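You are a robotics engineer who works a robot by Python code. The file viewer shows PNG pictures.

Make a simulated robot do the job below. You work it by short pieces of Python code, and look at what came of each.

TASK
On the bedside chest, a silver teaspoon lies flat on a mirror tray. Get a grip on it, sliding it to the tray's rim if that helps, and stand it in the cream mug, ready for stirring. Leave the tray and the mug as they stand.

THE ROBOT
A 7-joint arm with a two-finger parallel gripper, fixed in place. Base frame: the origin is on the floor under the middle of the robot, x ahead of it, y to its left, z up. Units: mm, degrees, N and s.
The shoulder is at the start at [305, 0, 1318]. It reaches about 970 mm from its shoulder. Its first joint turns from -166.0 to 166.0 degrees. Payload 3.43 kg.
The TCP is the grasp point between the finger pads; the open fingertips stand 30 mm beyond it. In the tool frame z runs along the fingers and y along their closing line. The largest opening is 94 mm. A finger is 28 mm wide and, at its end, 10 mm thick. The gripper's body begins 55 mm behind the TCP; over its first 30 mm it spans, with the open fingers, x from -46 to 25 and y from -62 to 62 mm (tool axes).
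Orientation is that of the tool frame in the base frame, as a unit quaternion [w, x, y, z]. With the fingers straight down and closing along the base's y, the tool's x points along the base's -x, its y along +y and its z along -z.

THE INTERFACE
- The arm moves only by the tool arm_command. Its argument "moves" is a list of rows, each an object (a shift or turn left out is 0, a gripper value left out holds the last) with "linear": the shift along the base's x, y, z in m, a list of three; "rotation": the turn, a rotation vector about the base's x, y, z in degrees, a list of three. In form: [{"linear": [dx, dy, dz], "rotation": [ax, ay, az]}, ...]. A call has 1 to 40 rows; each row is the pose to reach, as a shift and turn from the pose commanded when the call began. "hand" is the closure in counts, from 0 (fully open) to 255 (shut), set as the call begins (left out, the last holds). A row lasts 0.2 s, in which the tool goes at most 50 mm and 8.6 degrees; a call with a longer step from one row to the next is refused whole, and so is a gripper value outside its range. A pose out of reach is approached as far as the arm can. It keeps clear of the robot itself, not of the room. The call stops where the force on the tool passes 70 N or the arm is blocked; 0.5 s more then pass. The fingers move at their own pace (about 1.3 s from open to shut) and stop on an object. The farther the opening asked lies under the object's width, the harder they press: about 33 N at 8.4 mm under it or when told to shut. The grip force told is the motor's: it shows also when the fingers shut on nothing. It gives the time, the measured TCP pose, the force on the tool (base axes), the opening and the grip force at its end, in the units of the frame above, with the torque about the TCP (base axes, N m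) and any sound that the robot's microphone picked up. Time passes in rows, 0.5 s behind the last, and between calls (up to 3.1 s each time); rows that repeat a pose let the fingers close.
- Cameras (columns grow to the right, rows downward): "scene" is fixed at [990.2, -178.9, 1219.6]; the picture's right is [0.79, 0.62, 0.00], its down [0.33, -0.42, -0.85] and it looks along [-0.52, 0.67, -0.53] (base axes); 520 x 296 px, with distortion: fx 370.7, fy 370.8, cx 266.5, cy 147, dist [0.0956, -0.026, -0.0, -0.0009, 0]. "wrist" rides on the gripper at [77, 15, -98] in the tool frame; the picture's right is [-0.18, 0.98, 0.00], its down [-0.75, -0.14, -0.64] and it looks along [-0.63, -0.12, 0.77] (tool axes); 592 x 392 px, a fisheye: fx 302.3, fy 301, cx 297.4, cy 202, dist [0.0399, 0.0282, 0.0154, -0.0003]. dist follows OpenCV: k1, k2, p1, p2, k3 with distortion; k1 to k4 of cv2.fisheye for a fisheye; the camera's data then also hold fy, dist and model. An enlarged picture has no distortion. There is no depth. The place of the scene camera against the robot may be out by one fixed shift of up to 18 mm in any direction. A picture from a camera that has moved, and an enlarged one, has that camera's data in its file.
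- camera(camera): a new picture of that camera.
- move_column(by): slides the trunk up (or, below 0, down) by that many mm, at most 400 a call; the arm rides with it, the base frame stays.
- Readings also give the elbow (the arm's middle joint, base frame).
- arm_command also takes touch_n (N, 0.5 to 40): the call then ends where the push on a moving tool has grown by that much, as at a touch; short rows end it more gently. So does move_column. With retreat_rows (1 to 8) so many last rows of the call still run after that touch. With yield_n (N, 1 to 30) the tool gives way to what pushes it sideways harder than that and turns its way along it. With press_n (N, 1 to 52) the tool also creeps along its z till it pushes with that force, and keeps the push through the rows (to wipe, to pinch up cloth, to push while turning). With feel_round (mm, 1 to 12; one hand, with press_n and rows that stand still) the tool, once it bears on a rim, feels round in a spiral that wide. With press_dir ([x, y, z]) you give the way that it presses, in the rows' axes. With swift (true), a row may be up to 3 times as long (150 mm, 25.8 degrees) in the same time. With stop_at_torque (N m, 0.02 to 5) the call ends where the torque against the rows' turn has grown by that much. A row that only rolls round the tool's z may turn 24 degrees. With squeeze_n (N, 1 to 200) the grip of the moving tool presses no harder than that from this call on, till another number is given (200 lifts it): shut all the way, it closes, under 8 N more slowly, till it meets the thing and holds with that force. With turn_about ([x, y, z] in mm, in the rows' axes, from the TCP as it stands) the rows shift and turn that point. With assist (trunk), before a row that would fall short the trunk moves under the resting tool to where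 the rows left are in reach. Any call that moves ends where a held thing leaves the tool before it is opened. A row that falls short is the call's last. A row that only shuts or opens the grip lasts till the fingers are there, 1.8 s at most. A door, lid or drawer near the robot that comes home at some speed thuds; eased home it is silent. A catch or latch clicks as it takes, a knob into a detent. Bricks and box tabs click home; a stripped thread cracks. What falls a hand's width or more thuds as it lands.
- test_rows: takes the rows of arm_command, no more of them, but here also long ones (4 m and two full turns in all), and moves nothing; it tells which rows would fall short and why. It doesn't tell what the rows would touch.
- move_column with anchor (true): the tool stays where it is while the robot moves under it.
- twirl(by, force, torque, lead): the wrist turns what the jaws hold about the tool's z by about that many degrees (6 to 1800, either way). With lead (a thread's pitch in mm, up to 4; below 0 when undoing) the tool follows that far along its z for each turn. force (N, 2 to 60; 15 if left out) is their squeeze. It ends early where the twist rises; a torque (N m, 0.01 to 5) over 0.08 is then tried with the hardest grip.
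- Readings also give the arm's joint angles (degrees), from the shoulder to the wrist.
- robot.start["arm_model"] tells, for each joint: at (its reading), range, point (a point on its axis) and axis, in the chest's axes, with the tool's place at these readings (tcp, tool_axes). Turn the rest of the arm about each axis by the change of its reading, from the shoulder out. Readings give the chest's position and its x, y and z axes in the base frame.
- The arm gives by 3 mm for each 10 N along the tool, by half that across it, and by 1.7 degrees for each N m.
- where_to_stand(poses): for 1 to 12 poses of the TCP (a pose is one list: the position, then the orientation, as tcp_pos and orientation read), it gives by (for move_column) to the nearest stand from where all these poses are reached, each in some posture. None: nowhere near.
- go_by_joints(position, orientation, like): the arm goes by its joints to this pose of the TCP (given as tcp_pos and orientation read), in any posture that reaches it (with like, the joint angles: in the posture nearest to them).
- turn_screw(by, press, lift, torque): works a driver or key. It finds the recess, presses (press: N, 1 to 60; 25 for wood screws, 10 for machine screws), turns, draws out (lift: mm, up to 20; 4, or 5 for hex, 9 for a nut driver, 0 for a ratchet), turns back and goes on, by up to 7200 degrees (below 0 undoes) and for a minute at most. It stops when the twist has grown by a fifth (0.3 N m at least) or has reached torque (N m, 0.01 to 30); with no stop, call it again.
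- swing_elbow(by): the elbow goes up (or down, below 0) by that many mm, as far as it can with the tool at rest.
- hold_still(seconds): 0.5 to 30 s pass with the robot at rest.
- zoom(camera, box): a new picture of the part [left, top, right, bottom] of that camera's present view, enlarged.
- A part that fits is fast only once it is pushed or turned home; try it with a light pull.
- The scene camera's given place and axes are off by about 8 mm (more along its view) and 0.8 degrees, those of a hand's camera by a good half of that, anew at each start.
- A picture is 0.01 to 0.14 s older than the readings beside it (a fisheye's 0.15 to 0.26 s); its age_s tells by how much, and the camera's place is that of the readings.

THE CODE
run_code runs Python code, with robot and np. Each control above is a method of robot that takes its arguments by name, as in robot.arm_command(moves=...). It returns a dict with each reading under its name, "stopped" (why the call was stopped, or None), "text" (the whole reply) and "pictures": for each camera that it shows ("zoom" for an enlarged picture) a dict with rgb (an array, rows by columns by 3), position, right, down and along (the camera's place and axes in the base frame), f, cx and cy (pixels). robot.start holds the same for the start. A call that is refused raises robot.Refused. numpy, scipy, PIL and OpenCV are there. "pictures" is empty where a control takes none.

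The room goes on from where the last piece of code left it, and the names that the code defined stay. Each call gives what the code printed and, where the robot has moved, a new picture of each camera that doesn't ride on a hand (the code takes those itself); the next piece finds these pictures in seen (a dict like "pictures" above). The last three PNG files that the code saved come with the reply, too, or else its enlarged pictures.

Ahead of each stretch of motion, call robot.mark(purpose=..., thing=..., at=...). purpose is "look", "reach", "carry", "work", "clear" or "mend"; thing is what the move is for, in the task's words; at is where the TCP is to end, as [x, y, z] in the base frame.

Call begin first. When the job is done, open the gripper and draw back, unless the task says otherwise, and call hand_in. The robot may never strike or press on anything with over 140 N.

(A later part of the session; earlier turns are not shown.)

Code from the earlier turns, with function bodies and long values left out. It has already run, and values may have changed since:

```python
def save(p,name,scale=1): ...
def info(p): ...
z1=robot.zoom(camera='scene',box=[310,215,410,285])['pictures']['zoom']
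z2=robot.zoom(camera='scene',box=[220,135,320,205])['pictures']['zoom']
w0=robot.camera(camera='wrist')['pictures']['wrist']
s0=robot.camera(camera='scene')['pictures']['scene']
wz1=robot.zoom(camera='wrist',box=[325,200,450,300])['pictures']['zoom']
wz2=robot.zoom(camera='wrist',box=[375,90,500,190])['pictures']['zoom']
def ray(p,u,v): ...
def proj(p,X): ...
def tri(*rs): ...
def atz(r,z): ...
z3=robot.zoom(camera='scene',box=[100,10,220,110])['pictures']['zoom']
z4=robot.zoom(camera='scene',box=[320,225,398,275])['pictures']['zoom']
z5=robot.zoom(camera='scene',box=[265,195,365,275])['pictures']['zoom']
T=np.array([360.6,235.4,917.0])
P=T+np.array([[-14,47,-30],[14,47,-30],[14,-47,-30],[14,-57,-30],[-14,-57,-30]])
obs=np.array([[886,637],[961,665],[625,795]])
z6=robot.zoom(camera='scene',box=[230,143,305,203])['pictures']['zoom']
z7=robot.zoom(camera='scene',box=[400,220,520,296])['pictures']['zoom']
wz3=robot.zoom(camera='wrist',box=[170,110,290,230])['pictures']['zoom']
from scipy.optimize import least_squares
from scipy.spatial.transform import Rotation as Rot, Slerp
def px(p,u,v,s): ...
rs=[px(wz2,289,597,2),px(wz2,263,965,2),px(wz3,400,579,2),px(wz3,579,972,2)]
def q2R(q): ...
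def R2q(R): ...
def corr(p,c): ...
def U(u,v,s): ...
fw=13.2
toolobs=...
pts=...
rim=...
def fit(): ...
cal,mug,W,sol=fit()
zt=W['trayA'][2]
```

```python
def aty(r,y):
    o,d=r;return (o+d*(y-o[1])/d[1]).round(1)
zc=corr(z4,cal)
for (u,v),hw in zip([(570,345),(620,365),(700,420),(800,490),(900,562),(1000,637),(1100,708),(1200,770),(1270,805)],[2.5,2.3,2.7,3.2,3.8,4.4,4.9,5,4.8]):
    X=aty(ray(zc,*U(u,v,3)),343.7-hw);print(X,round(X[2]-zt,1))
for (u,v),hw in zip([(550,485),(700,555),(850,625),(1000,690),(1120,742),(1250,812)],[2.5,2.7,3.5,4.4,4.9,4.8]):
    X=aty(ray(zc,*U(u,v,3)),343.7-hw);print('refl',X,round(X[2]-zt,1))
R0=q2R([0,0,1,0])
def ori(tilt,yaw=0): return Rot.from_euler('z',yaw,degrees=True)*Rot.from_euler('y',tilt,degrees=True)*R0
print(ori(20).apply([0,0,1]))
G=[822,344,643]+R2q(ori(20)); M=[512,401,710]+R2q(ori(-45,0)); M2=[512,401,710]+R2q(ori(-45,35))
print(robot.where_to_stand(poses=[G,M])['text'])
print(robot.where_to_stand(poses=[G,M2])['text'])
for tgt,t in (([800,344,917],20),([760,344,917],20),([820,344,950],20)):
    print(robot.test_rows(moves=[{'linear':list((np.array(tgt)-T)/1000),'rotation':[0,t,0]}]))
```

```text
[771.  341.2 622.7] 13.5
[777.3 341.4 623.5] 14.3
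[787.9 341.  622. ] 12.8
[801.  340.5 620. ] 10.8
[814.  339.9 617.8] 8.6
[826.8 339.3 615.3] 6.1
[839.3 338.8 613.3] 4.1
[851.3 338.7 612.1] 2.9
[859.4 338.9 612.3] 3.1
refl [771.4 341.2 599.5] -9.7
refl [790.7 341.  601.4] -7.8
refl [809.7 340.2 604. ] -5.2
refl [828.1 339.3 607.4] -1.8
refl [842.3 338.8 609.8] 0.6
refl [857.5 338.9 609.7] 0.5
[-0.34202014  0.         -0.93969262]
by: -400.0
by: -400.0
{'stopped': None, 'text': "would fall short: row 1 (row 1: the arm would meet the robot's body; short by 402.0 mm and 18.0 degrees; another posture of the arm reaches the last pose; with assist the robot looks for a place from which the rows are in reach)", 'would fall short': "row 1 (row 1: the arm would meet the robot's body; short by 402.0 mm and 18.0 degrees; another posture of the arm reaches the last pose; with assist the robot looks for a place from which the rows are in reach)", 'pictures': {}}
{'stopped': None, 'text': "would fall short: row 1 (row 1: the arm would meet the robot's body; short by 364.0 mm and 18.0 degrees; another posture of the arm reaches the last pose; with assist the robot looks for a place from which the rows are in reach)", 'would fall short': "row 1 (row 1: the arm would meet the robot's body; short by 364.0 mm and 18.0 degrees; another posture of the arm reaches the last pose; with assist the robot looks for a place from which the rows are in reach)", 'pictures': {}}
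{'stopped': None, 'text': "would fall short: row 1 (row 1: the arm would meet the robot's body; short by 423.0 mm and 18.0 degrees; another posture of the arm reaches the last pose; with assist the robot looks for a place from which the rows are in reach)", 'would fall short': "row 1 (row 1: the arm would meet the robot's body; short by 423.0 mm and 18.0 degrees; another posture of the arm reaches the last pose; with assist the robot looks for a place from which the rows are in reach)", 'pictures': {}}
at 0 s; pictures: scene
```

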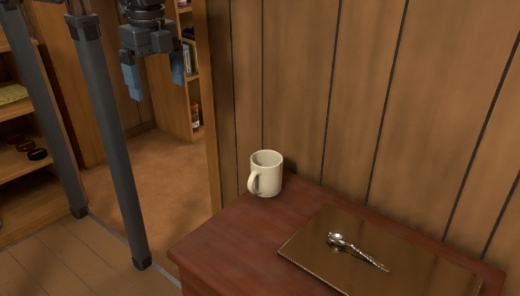

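```python
sc=corr(s0,cal)
print(atz(ray(sc,*U(427,800,3)),0),atz(ray(sc,*U(238,648,3)),0))
def tr(*wps):
    rows=[{'linear':[float(v) for v in (np.array(p)-T)/1000],'rotation':[float(v) for v in (R*R0.inv()).as_rotvec(degrees=True)]} for p,R in wps]
    return robot.test_rows(moves=rows)['text']
for tgt,t in (([800,344,917],0),([700,344,917],0),([700,344,800],0),([700,344,800],20),([600,344,850],10),([500,344,850],0),([500,235,917],0),([420,344,917],0),([360,235,800],0)):
    print(tgt,t,tr((tgt,ori(t))))
for t in (0,10,15,20,25):
    print(t,robot.where_to_stand(poses=[[812+30*np.sin(np.radians(t)),344,643]+R2q(ori(t))])['text'])
for t,y in ((-45,0),(-45,35),(-45,70),(-55,0),(-55,35),(-70,35)):
    print(t,y,robot.where_to_stand(poses=[[512,401,710]+R2q(ori(t,y))])['text'])
```

```text
[-37.1 294.4   0. ] [-508.6  294.     0. ]
[800, 344, 917] 0 would fall short: row 1 (row 1: the arm would meet the robot's body; short by 379.0 mm and 0.0 degrees; another posture of the arm reaches the last pose; with assist the robot looks for a place from which the rows are in reach)
[700, 344, 917] 0 would fall short: row 1 (row 1: the arm would meet the robot's body; short by 283.0 mm and 0.0 degrees; another posture of the arm reaches the last pose; with assist the robot looks for a place from which the rows are in reach)
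[700, 344, 800] 0 every row is in reach
[700, 344, 800] 20 would fall short: row 1 (row 1: the arm would meet the robot's body; short by 317.0 mm and 17.0 degrees; another posture of the arm reaches the last pose; with assist the robot looks for a place from which the rows are in reach)
[600, 344, 850] 10 would fall short: row 1 (row 1: the arm would meet the robot's body; short by 201.0 mm and 8.0 degrees; another posture of the arm reaches the last pose; with assist the robot looks for a place from which the rows are in reach)
[500, 344, 850] 0 every row is in reach
[500, 235, 917] 0 would fall short: row 1 (row 1: the arm would meet the robot's body; short by 65.0 mm and 0.0 degrees; another posture of the arm reaches the last pose; with assist the robot looks for a place from which the rows are in reach)
[420, 344, 917] 0 would fall short: row 1 (row 1: the arm would meet the robot's body; short by 20.0 mm and 0.0 degrees; another posture of the arm reaches the last pose; with assist the robot looks for a place from which the rows are in reach)
[360, 235, 800] 0 every row is in reach
0 by: -400.0
10 by: -400.0
15 by: -400.0
20 by: -400.0
25 by: -400.0
-45 0 by: 0.0
-45 35 by: 0.0
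-45 70 by: 0.0
-55 0 by: -100.0
-55 35 by: 0.0
-70 35 by: 0.0
at 0 s; pictures: scene
```

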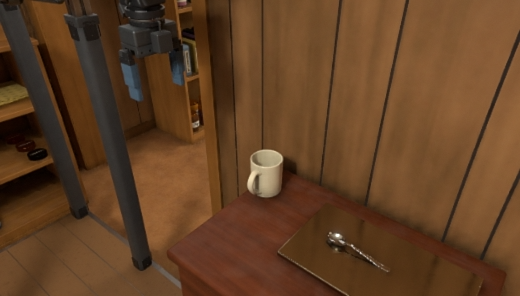

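```python
AM=robot.start['arm_model']
Aat=np.array(AM['at']);Ap=np.array(AM['point']);Aa=np.array(AM['axis']);Aa/=np.linalg.norm(Aa,axis=1)[:,None];Ar=np.array(AM['range'])
def fk(q,cz=1316.2):
    R=np.eye(3);t=np.zeros(3);P=[]
    for i in range(7):
        P.append(R@Ap[i]+t)
        Ri=Rot.from_rotvec(Aa[i]*np.radians(q[i]-Aat[i])).as_matrix()
        t=t+R@(Ap[i]-Ri@Ap[i]);R=R@Ri
    C=np.array([306,0,cz])
    return R@np.array(AM['tcp'])+t+C,Rot.from_matrix(R@np.array(AM['tool_axes']).T),np.array(P)+C
def ik(p,R,cz,q0,w=0.02):
    def res(q):
        a,b,_=fk(q,cz);return np.r_[a-p,5*(b*R.inv()).as_rotvec(degrees=True),w*(q-q0)]
    s=least_squares(res,np.clip(q0,Ar[:,0]+.1,Ar[:,1]-.1),bounds=(Ar[:,0],Ar[:,1]))
    return s.x,np.linalg.norm(s.fun[:6])
print(fk(Aat))
rng=np.random.default_rng(0)
np.set_printoptions(suppress=True,linewidth=160)
for cz in (1116,1066,1016,916):
    print('cz',cz)
    for k in range(7):
        q0=Aat if k==0 else rng.uniform(Ar[:,0],Ar[:,1])
        q,e=ik(np.array([822,344,643]),ori(17),cz,q0)
        if e<2: print(k,q.round(0),round(e,1),fk(q,cz)[2][3].round(0))
```

```text
(array([359.8, 234.6, 918.8]), Rotation.from_matrix(array([[-9.99999550e-01,  2.99729811e-04,  9.00089433e-04],
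                            [ 3.00269811e-04,  9.99999775e-01,  5.99864622e-04],
                            [-8.99909433e-04,  6.00134622e-04, -9.99999415e-01]])), array([[ 3.0480e+02, -1.0000e+00,  1.4173e+03],
       [ 3.0490e+02, -9.0000e-01,  1.3173e+03],
       [ 2.1110e+02,  3.5000e+01,  1.2501e+03],
       [ 1.4600e+01,  1.4610e+02,  1.0767e+03],
       [ 1.2540e+02,  1.9410e+02,  1.0740e+03],
       [ 3.5970e+02,  2.3450e+02,  1.1238e+03],
       [ 3.5970e+02,  2.3460e+02,  1.0538e+03]]))
cz 1116
0 [125. -65. -90.  47. -70. -91.   5.] 0.0 [547. 277. 950.]
1 [ 136.  -48. -147.   47.  -18. -106.   21.] 0.0 [552. 206. 872.]
2 [ 162.  -48.  147.   47. -145.  103. -137.] 0.0 [604. 119. 872.]
3 [ 164.  -84.   40.   47.  -39.   63. -136.] 1.3 [ 680.  133. 1045.]
6 [-54.  71. 104.  47. -84. -84.   3.] 0.0 [557. 285. 980.]
cz 1066
0 [122. -68. -91.  55. -71. -96.   2.] 0.0 [535. 298. 919.]
1 [  -6.   57.  -64.   55. -117.  100. -125.] 0.0 [648.  73. 865.]
2 [  -3.   70.  -93.   55.  -90.   85. -121.] 0.0 [681.  61. 930.]
3 [ -13.   90. -139.   55.  -41.   63. -132.] 0.0 [ 691.  116. 1041.]
4 [ -25.   46.  -13.   55.   20. -114.   39.] 0.0 [588. 140. 814.]
5 [  -6.   80. -112.   55.  -70.   75. -123.] 0.0 [693.  73. 982.]
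cz 1016
0 [ 120.  -71.  -93.   61.  -73. -100.   -1.] 0.0 [528. 312. 891.]
cz 916
0 [ 118.  -79.  -96.   67.  -79. -108.   -4.] 0.0 [523. 332. 842.]
1 [ 119.  -72. -107.   67.  -67. -115.   -2.] 0.0 [525. 319. 805.]
at 0 s; pictures: none, as the robot has not moved
```

```python
def short(s): return s[:150]
for via in ([500,320,870],[500,300,850],[520,330,880],[550,330,850],[500,344,850],[600,330,820]):
    print(via,short(tr((via,ori(0)),([680,344,880],ori(5)),([810,344,915],ori(17)),([822,344,843],ori(17)))))
```

```text
[500, 320, 870] every row is in reach
[500, 300, 850] every row is in reach
[520, 330, 880] every row is in reach
[550, 330, 850] every row is in reach
[500, 344, 850] every row is in reach
[600, 330, 820] every row is in reach
at 0 s; pictures: scene
```

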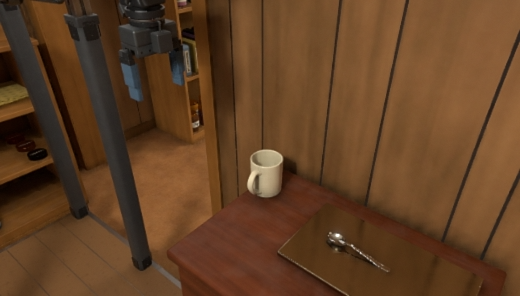

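```python
for dz in (180,200,230):
  for yaw in (0,20,38,60):
    D=np.array([0,0,dz])
    wps=[([520,320,880],ori(0)),([680,344,885],ori(6)),(np.array([815,344,715])+D,ori(17)),(np.array([824,344,642])+D,ori(17)),(np.array([815,344,700])+D,ori(15)),
      (np.array([660,370,810])+D,ori(-20,yaw/2)),(np.array([520,405,840])+D,ori(-52,yaw)),(np.array([505,400,710])+D,ori(-47,yaw)),(np.array([450,360,800])+D,ori(-47,yaw))]
    print(dz,yaw,tr(*wps)[:260])
```

```text
180 0 every row is in reach
180 20 every row is in reach
180 38 every row is in reach
180 60 every row is in reach
200 0 every row is in reach
200 20 every row is in reach
200 38 every row is in reach
200 60 every row is in reach
230 0 would fall short: row 3, 6, 7 (row 3: the arm would meet the robot's body; short by 62.0 mm and 5.0 degrees; another posture of the arm reaches the last pose; with assist the robot looks for a place from which the rows are in reach)
230 20 would fall short: row 3, 6, 7 (row 3: the arm would meet the robot's body; short by 62.0 mm and 5.0 degrees; another posture of the arm reaches the last pose; with assist the robot looks for a place from which the rows are in reach)
230 38 would fall short: row 3, 6, 7 (row 3: the arm would meet the robot's body; short by 62.0 mm and 5.0 degrees; another posture of the arm reaches the last pose; with assist the robot looks for a place from which the rows are in reach)
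230 60 would fall short: row 3, 6, 7, 9 (row 3: the arm would meet the robot's body; short by 62.0 mm and 5.0 degrees; the last pose is in reach with the trunk moved by 50.0 mm; with assist the robot looks for a place from which the rows are in reach)
at 0 s; pictures: scene
```

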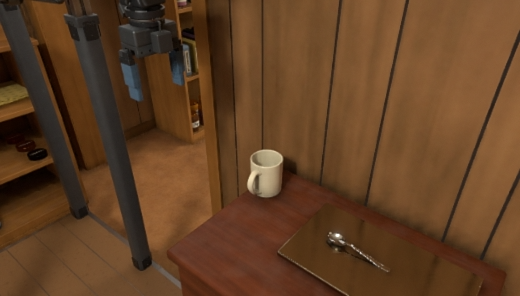

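```python
from scipy.interpolate import CubicSpline, PchipInterpolator
cmdP=T.copy();cmdR=R0
def mkrows(wps,n,ease=True):
    Ps=np.array([cmdP]+[np.array(p,float) for p,_ in wps]);Vs=np.array([np.zeros(3)]+[(R*cmdR.inv()).as_rotvec(degrees=True) for _,R in wps])
    d=np.r_[0,np.cumsum(np.sqrt(np.linalg.norm(np.diff(Ps,axis=0),axis=1)**2+(4*np.linalg.norm(np.diff(Vs,axis=0),axis=1))**2))]
    f=PchipInterpolator(d/d[-1],np.c_[Ps-cmdP,Vs])
    t=np.arange(1,n+1)/n
    s=(0.7*(0.5-0.5*np.cos(np.pi*t))+0.3*t) if ease else t
    return [{'linear':[float(v)/1000 for v in r[:3]],'rotation':[float(v) for v in r[3:]]} for r in f(s)]
def go(wps,n,ease=True,**kw):
    global cmdP,cmdR,last
    last=robot.arm_command(moves=mkrows(wps,n,ease),**kw)
    print(last['text'])
    if last['stopped'] or np.linalg.norm(np.array(last['tcp_pos'])-wps[-1][0])>5: cmdP=np.array(last['tcp_pos']);cmdR=q2R(last['orientation']);print('RESYNC')
    else: cmdP=np.array(wps[-1][0],float);cmdR=wps[-1][1]
    return last
def pic(cam,box=None):
    r=robot.camera(camera=cam) if box is None else robot.zoom(camera=cam,box=[int(b) for b in box])
    p=dict(r['pictures'][cam if box is None else 'zoom'])
    src=r if 'tcp_pos' in r else last
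    p['cam']=cam[0];p['T']=np.array(src['tcp_pos'],float);p['R']=q2R(src['orientation']);return p
def zoomat(full,X,h):
    u,v=proj(corr(full,cal),X)[0];H,Wd=full['rgb'].shape[:2]
    u=np.clip(u,h,Wd-h);hv=h if full['cam']=='w' else h*0.6;v=np.clip(v,hv,H-hv)
    return pic('wrist' if full['cam']=='w' else 'scene',[u-h,v-hv,u+h,v+hv])
wp=[([500,312,872],ori(0))]
t=robot.test_rows(moves=mkrows(wp,6))['text'];print(t)
if t.startswith('every'):
    robot.mark(purpose='reach',thing='silver teaspoon',at=[824,344,643])
    go(wp,6,hand=174)
    w1=pic('wrist');w1m=zoomat(w1,[512,401,670],65);w1s=zoomat(w1,[770,320,612],70)
    save(w1,'w1.png',2);save(w1m,'w1m.png',2);save(w1s,'w1s.png',2)
```

```text
every row is in reach
t: 2.7
tcp_pos: [497.8, 312.7, 871.9]
orientation: [-0.001, 0.0, 1.0, -0.002]
force: [0.9, -0.3, 0.8]
torque: [-0.03, 0.04, -0.01]
width: 29.9
gripper_force: 0.0
joint angles: [45.6, -35.6, -79.4, 122.3, -37.7, -110.2, 16.7]
elbow: [173.7, 188.5, 987.9]
joints allow a turn about the tool's z of: [0.0, -190.0]
trunk travel left (down, up): [-433.0, 57.0]
chest position: [306.3, 0.3, 1316.5]
chest axes: [[1.0, 0.0, -0.001], [0.0, 1.0, -0.0008], [0.001, 0.0008, 1.0]]
at 3 s; pictures: scene, w1.png, w1m.png, w1s.png
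```

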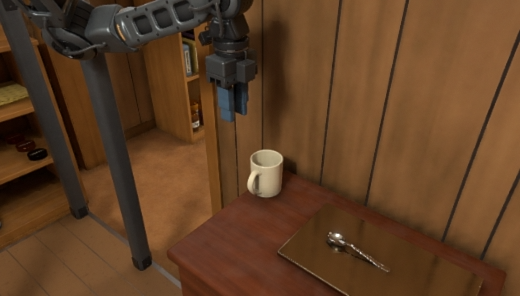

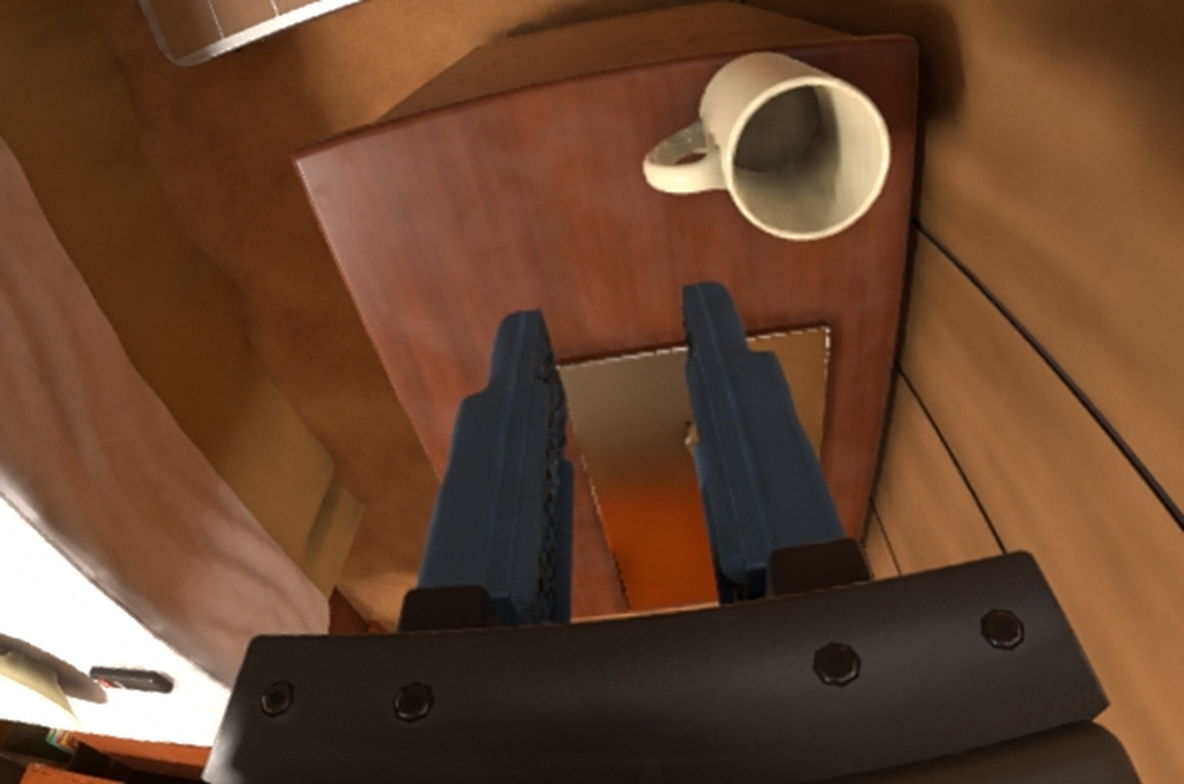

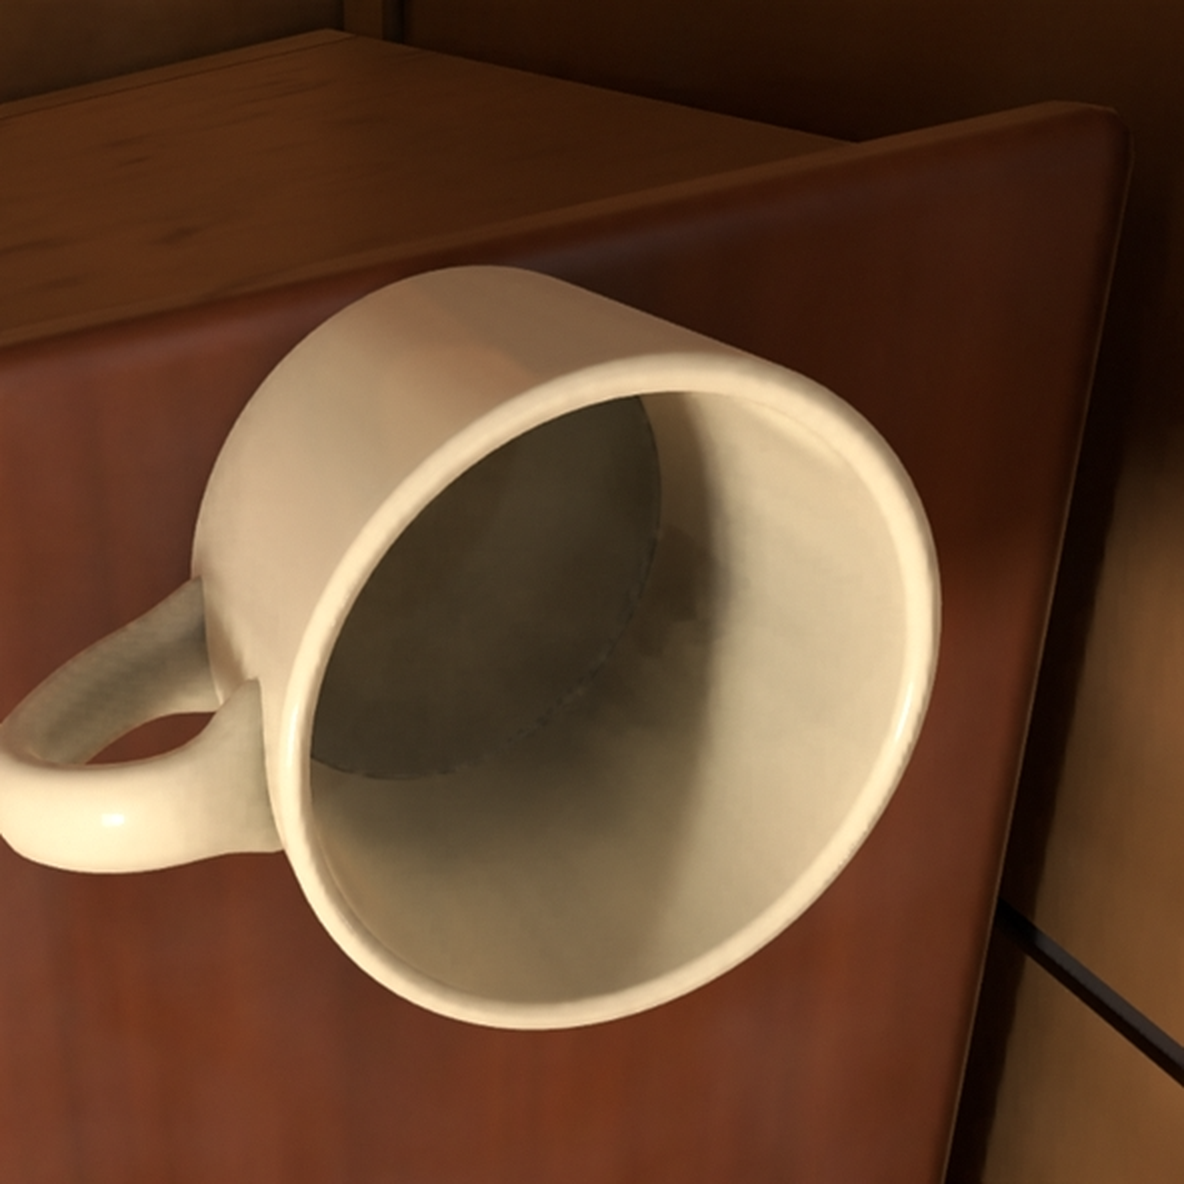

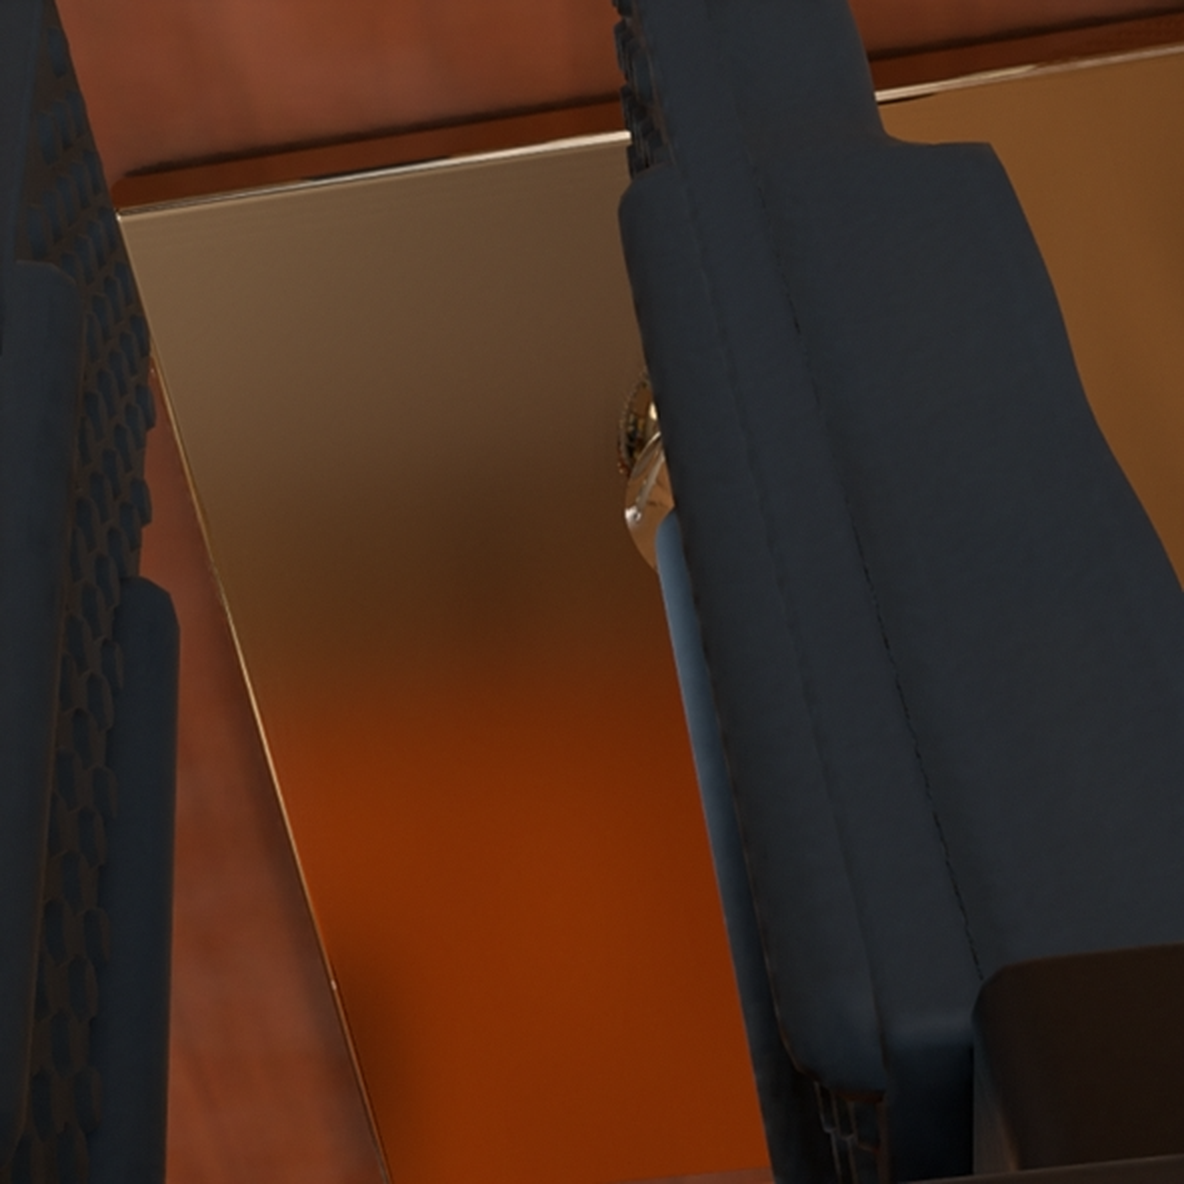

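```python
s1=pic('scene');s1f=zoomat(s1,last['tcp_pos']+np.array([0,0,-15]),42)
w1c=zoomat(w1,[666,440,609],50);w1d=zoomat(w1,W['chestA'],50)
save(s1f,'s1f.png',3);save(w1c,'w1c.png',2);save(w1d,'w1d.png',2)
print(proj(corr(s1f,cal),s1f['T']+s1f['R'].apply([[-fw,15,30],[-fw,-15,30]]))*3+1)
print(proj(corr(w1s,cal),W['trayA'])*2)
```

```text
[[956.99336334 553.45855592]
 [784.131513   647.45255371]]
[[108.36548054 216.42875102]]
at 3 s; pictures: s1f.png, w1c.png, w1d.png
```

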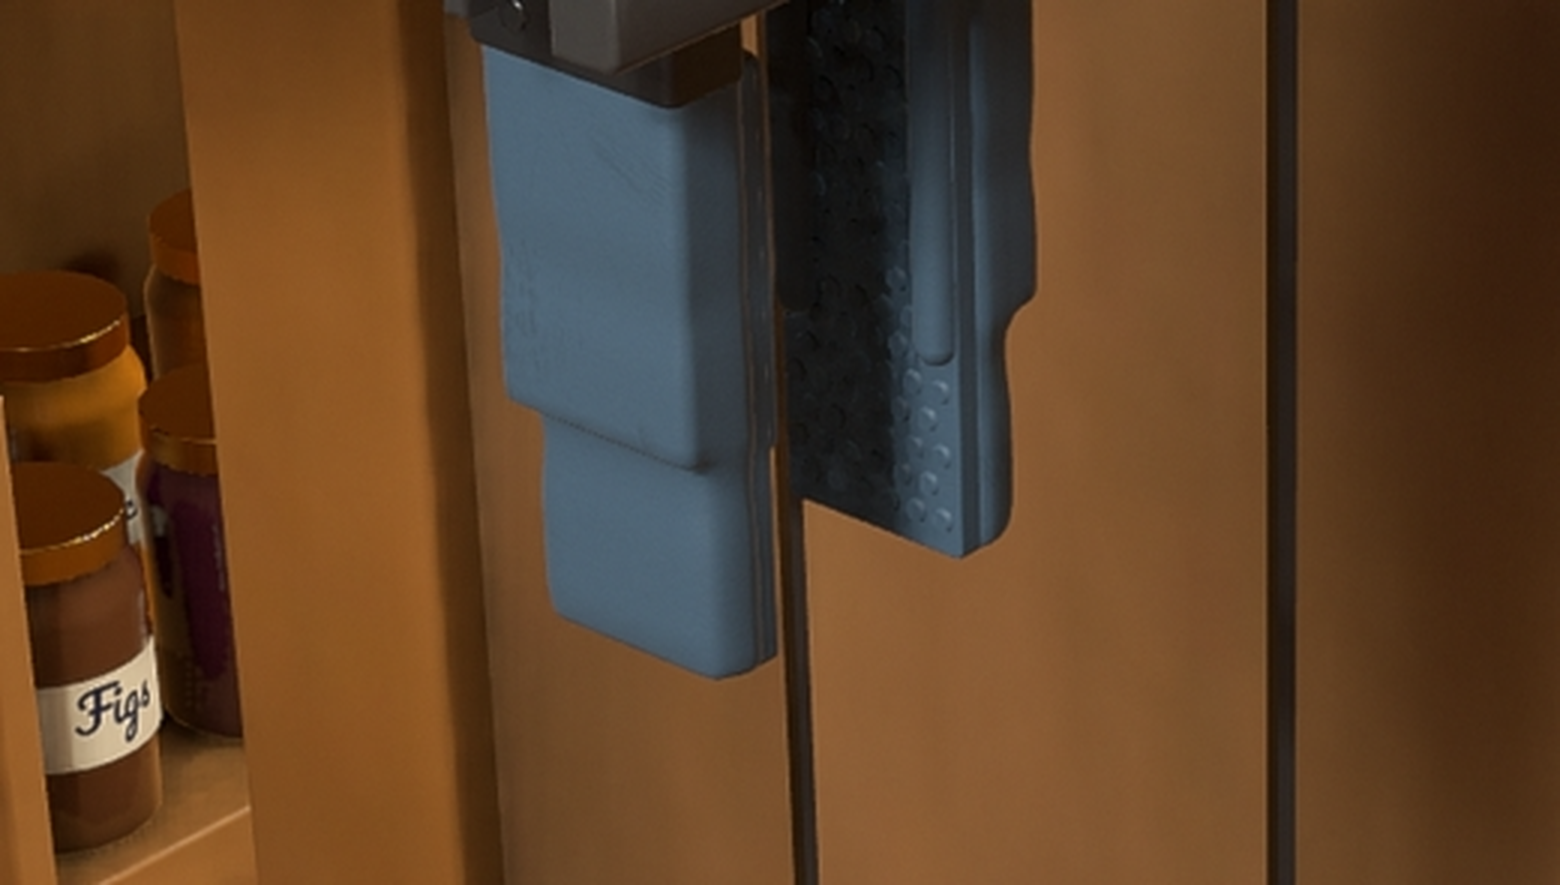

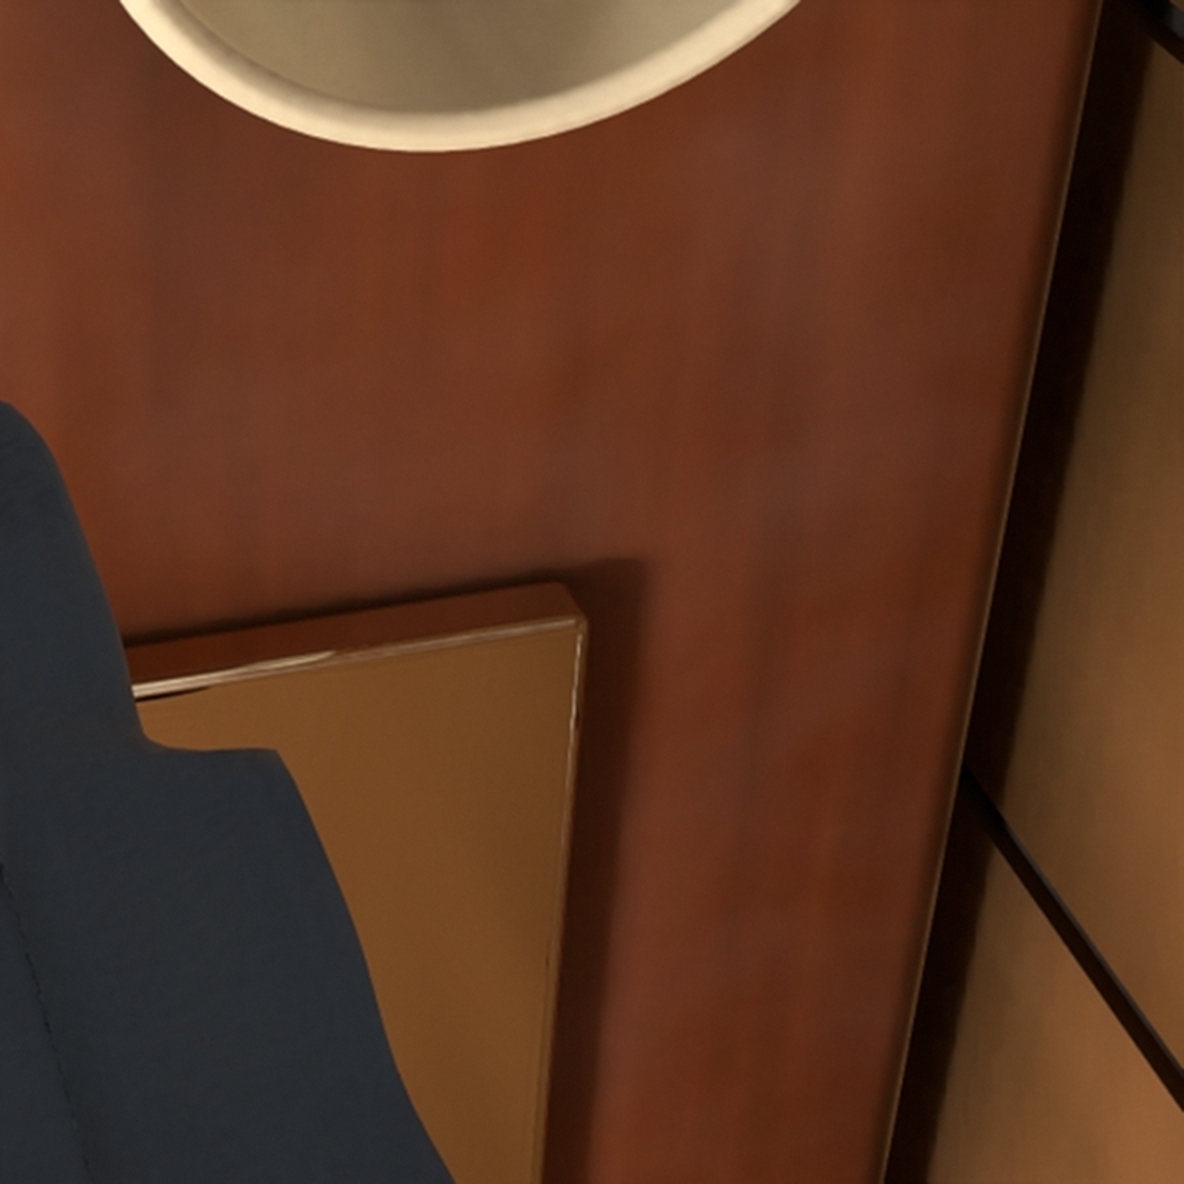

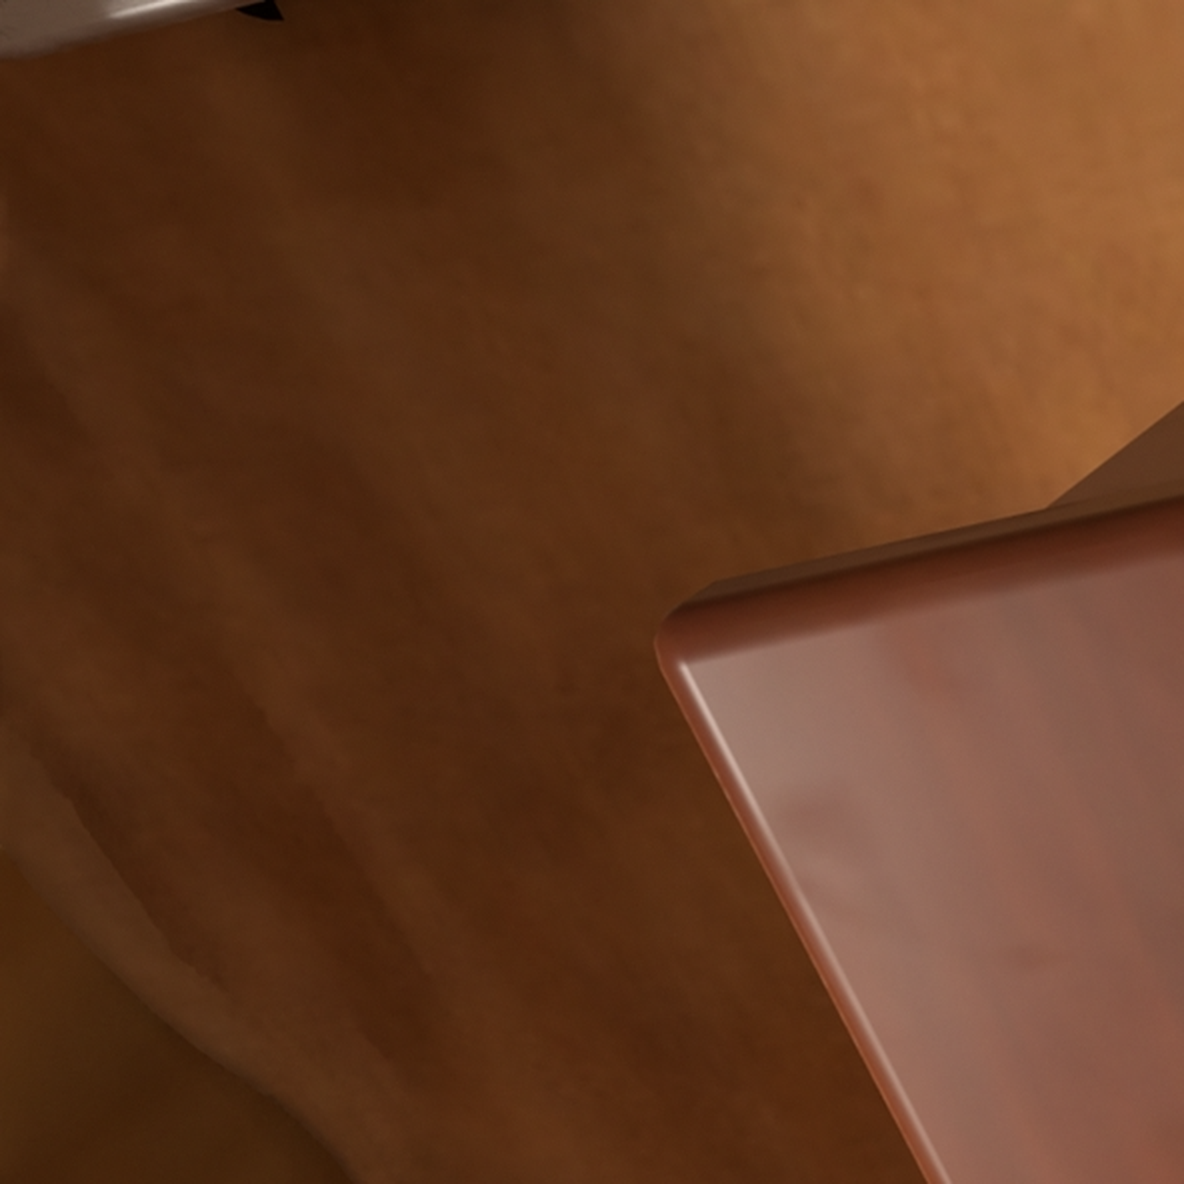

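```python
toolobs+=[(s1f,U(961,557,3),[-fw,15.8,30]),(s1f,U(777,655,3),[-fw,-15.8,30])]
for o in toolobs[:7]: o[2][1]=np.sign(o[2][1])*47.8
pts['trayA'].append((w1s,U(120,215,2),1))
pts['trayB']=[(w1c,U(582,622,2),1.5),(z5,U(915,88,3),1.5)]
pts['chestA'].append((w1d,U(684,665,2),3))
rim+=[(w1m,U(u,v,2)) for u,v in [(530,1030),(941,610),(670,352),(275,780),(835,880),(360,970),(860,415),(420,465)]]
cal,mug,W,sol=fit()
c=corr(w1m,cal)
print('inner r',[round(np.linalg.norm(atz(ray(c,*U(u,v,2)),mug[2])[:2]-mug[:2]),1) for u,v in [(310,760),(670,391),(906,620),(540,1002),(450,480)]])
for z in (600,604,608,612): print(z,[round(np.linalg.norm(atz(ray(c,*U(u,v,2)),z)[:2]-mug[:2]),1) for u,v in [(661,490),(600,665),(500,748),(390,779),(642,402)]])
wp=[([660,338,872],ori(5)),([820,344,890],ori(17))]
print(robot.test_rows(moves=mkrows(wp,11))['text'])
```

```text
cost 11.72008157926465 cal [-13.94  11.34   7.41  -0.42  -0.28  -0.57  -6.22  -7.37   6.44   0.47   0.35   0.04] 
mug [511.2 405.9 691.7  40.2] [0.7 0.9 1.2 0.3]
hend [864.2 349.2 608.5] [1.8 1.6 2.4]
neck [771.7 348.1 621.1] [1.6 1.5 2.1]
tip [724.1 348.2 617.3] [1.7 1.4 2.2]
trayA [666.2 250.3 607. ] [1.  1.  1.5]
chestA [478.5 117.  594.9] [1.3 1.7 2.8]
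trayB [666.2 447.8 606. ] [1.3 1.1 2.1]
inner r [np.float64(35.8), np.float64(36.7), np.float64(36.8), np.float64(35.9), np.float64(36.7)]
600 [np.float64(36.6), np.float64(35.9), np.float64(34.6), np.float64(34.5), np.float64(36.4)]
604 [np.float64(35.3), np.float64(34.2), np.float64(32.9), np.float64(33.2), np.float64(35.6)]
608 [np.float64(34.2), np.float64(32.3), np.float64(31.2), np.float64(32.0), np.float64(34.9)]
612 [np.float64(33.0), np.float64(30.6), np.float64(29.6), np.float64(30.9), np.float64(34.2)]
every row is in reach
at 3 s; pictures: scene
```

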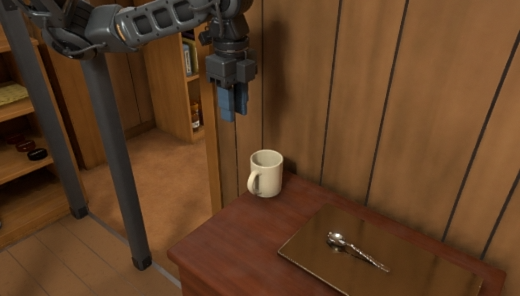

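```python
wp=[([660,340,872],ori(5)),([824,348,880],ori(17))]
t=robot.test_rows(moves=mkrows(wp,11))['text'];print(t)
if t.startswith('every'):
    robot.mark(purpose='reach',thing='silver teaspoon',at=[824,348,640])
    go(wp,11)
    if not last['stopped'] and abs(last['tcp_pos'][2]-880)<5:
        w2=pic('wrist');w2s=zoomat(w2,[790,348,612],75)
        last=robot.move_column(by=-195);print(last['text']);cmdP=cmdP+[0,0,-195]
        w3=pic('wrist');w3s=zoomat(w3,[815,348,615],90)
        s3=pic('scene');s3f=zoomat(s3,[800,348,630],50)
        save(w2s,'w2s.png',2);save(w3s,'w3s.png',2);save(s3f,'s3f.png',3)
```

```text
every row is in reach
t: 5.2
tcp_pos: [823.0, 347.5, 882.7]
orientation: [-0.147, 0.001, 0.989, -0.003]
force: [-0.5, -0.2, 0.5]
torque: [-0.04, 0.02, 0.01]
width: 29.9
gripper_force: 0.0
joint angles: [126.8, -54.4, -123.9, 54.0, -39.4, -108.1, 11.6]
elbow: [534.1, 253.0, 1100.3]
joints allow a turn about the tool's z of: [0.0, -190.0]
trunk travel left (down, up): [-433.0, 57.0]
chest position: [306.7, 1.4, 1316.7]
chest axes: [[1.0, 0.0001, -0.0016], [-0.0001, 1.0, -0.001], [0.0016, 0.001, 1.0]]
t: 8.2
tcp_pos: [821.5, 347.0, 687.6]
orientation: [-0.147, 0.001, 0.989, -0.001]
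force: [-0.6, 0.1, 0.2]
torque: [-0.03, -0.02, -0.01]
width: 29.9
gripper_force: 0.1
joint angles: [126.6, -54.4, -123.7, 54.2, -39.4, -108.0, 11.6]
elbow: [535.6, 253.7, 907.5]
trunk travel left (down, up): [-238.0, 252.0]
chest position: [307.1, 2.2, 1121.1]
chest axes: [[1.0, 0.0, -0.0016], [0.0, 1.0, -0.001], [0.0016, 0.001, 1.0]]
at 8 s; pictures: scene, w2s.png, w3s.png, s3f.png
```

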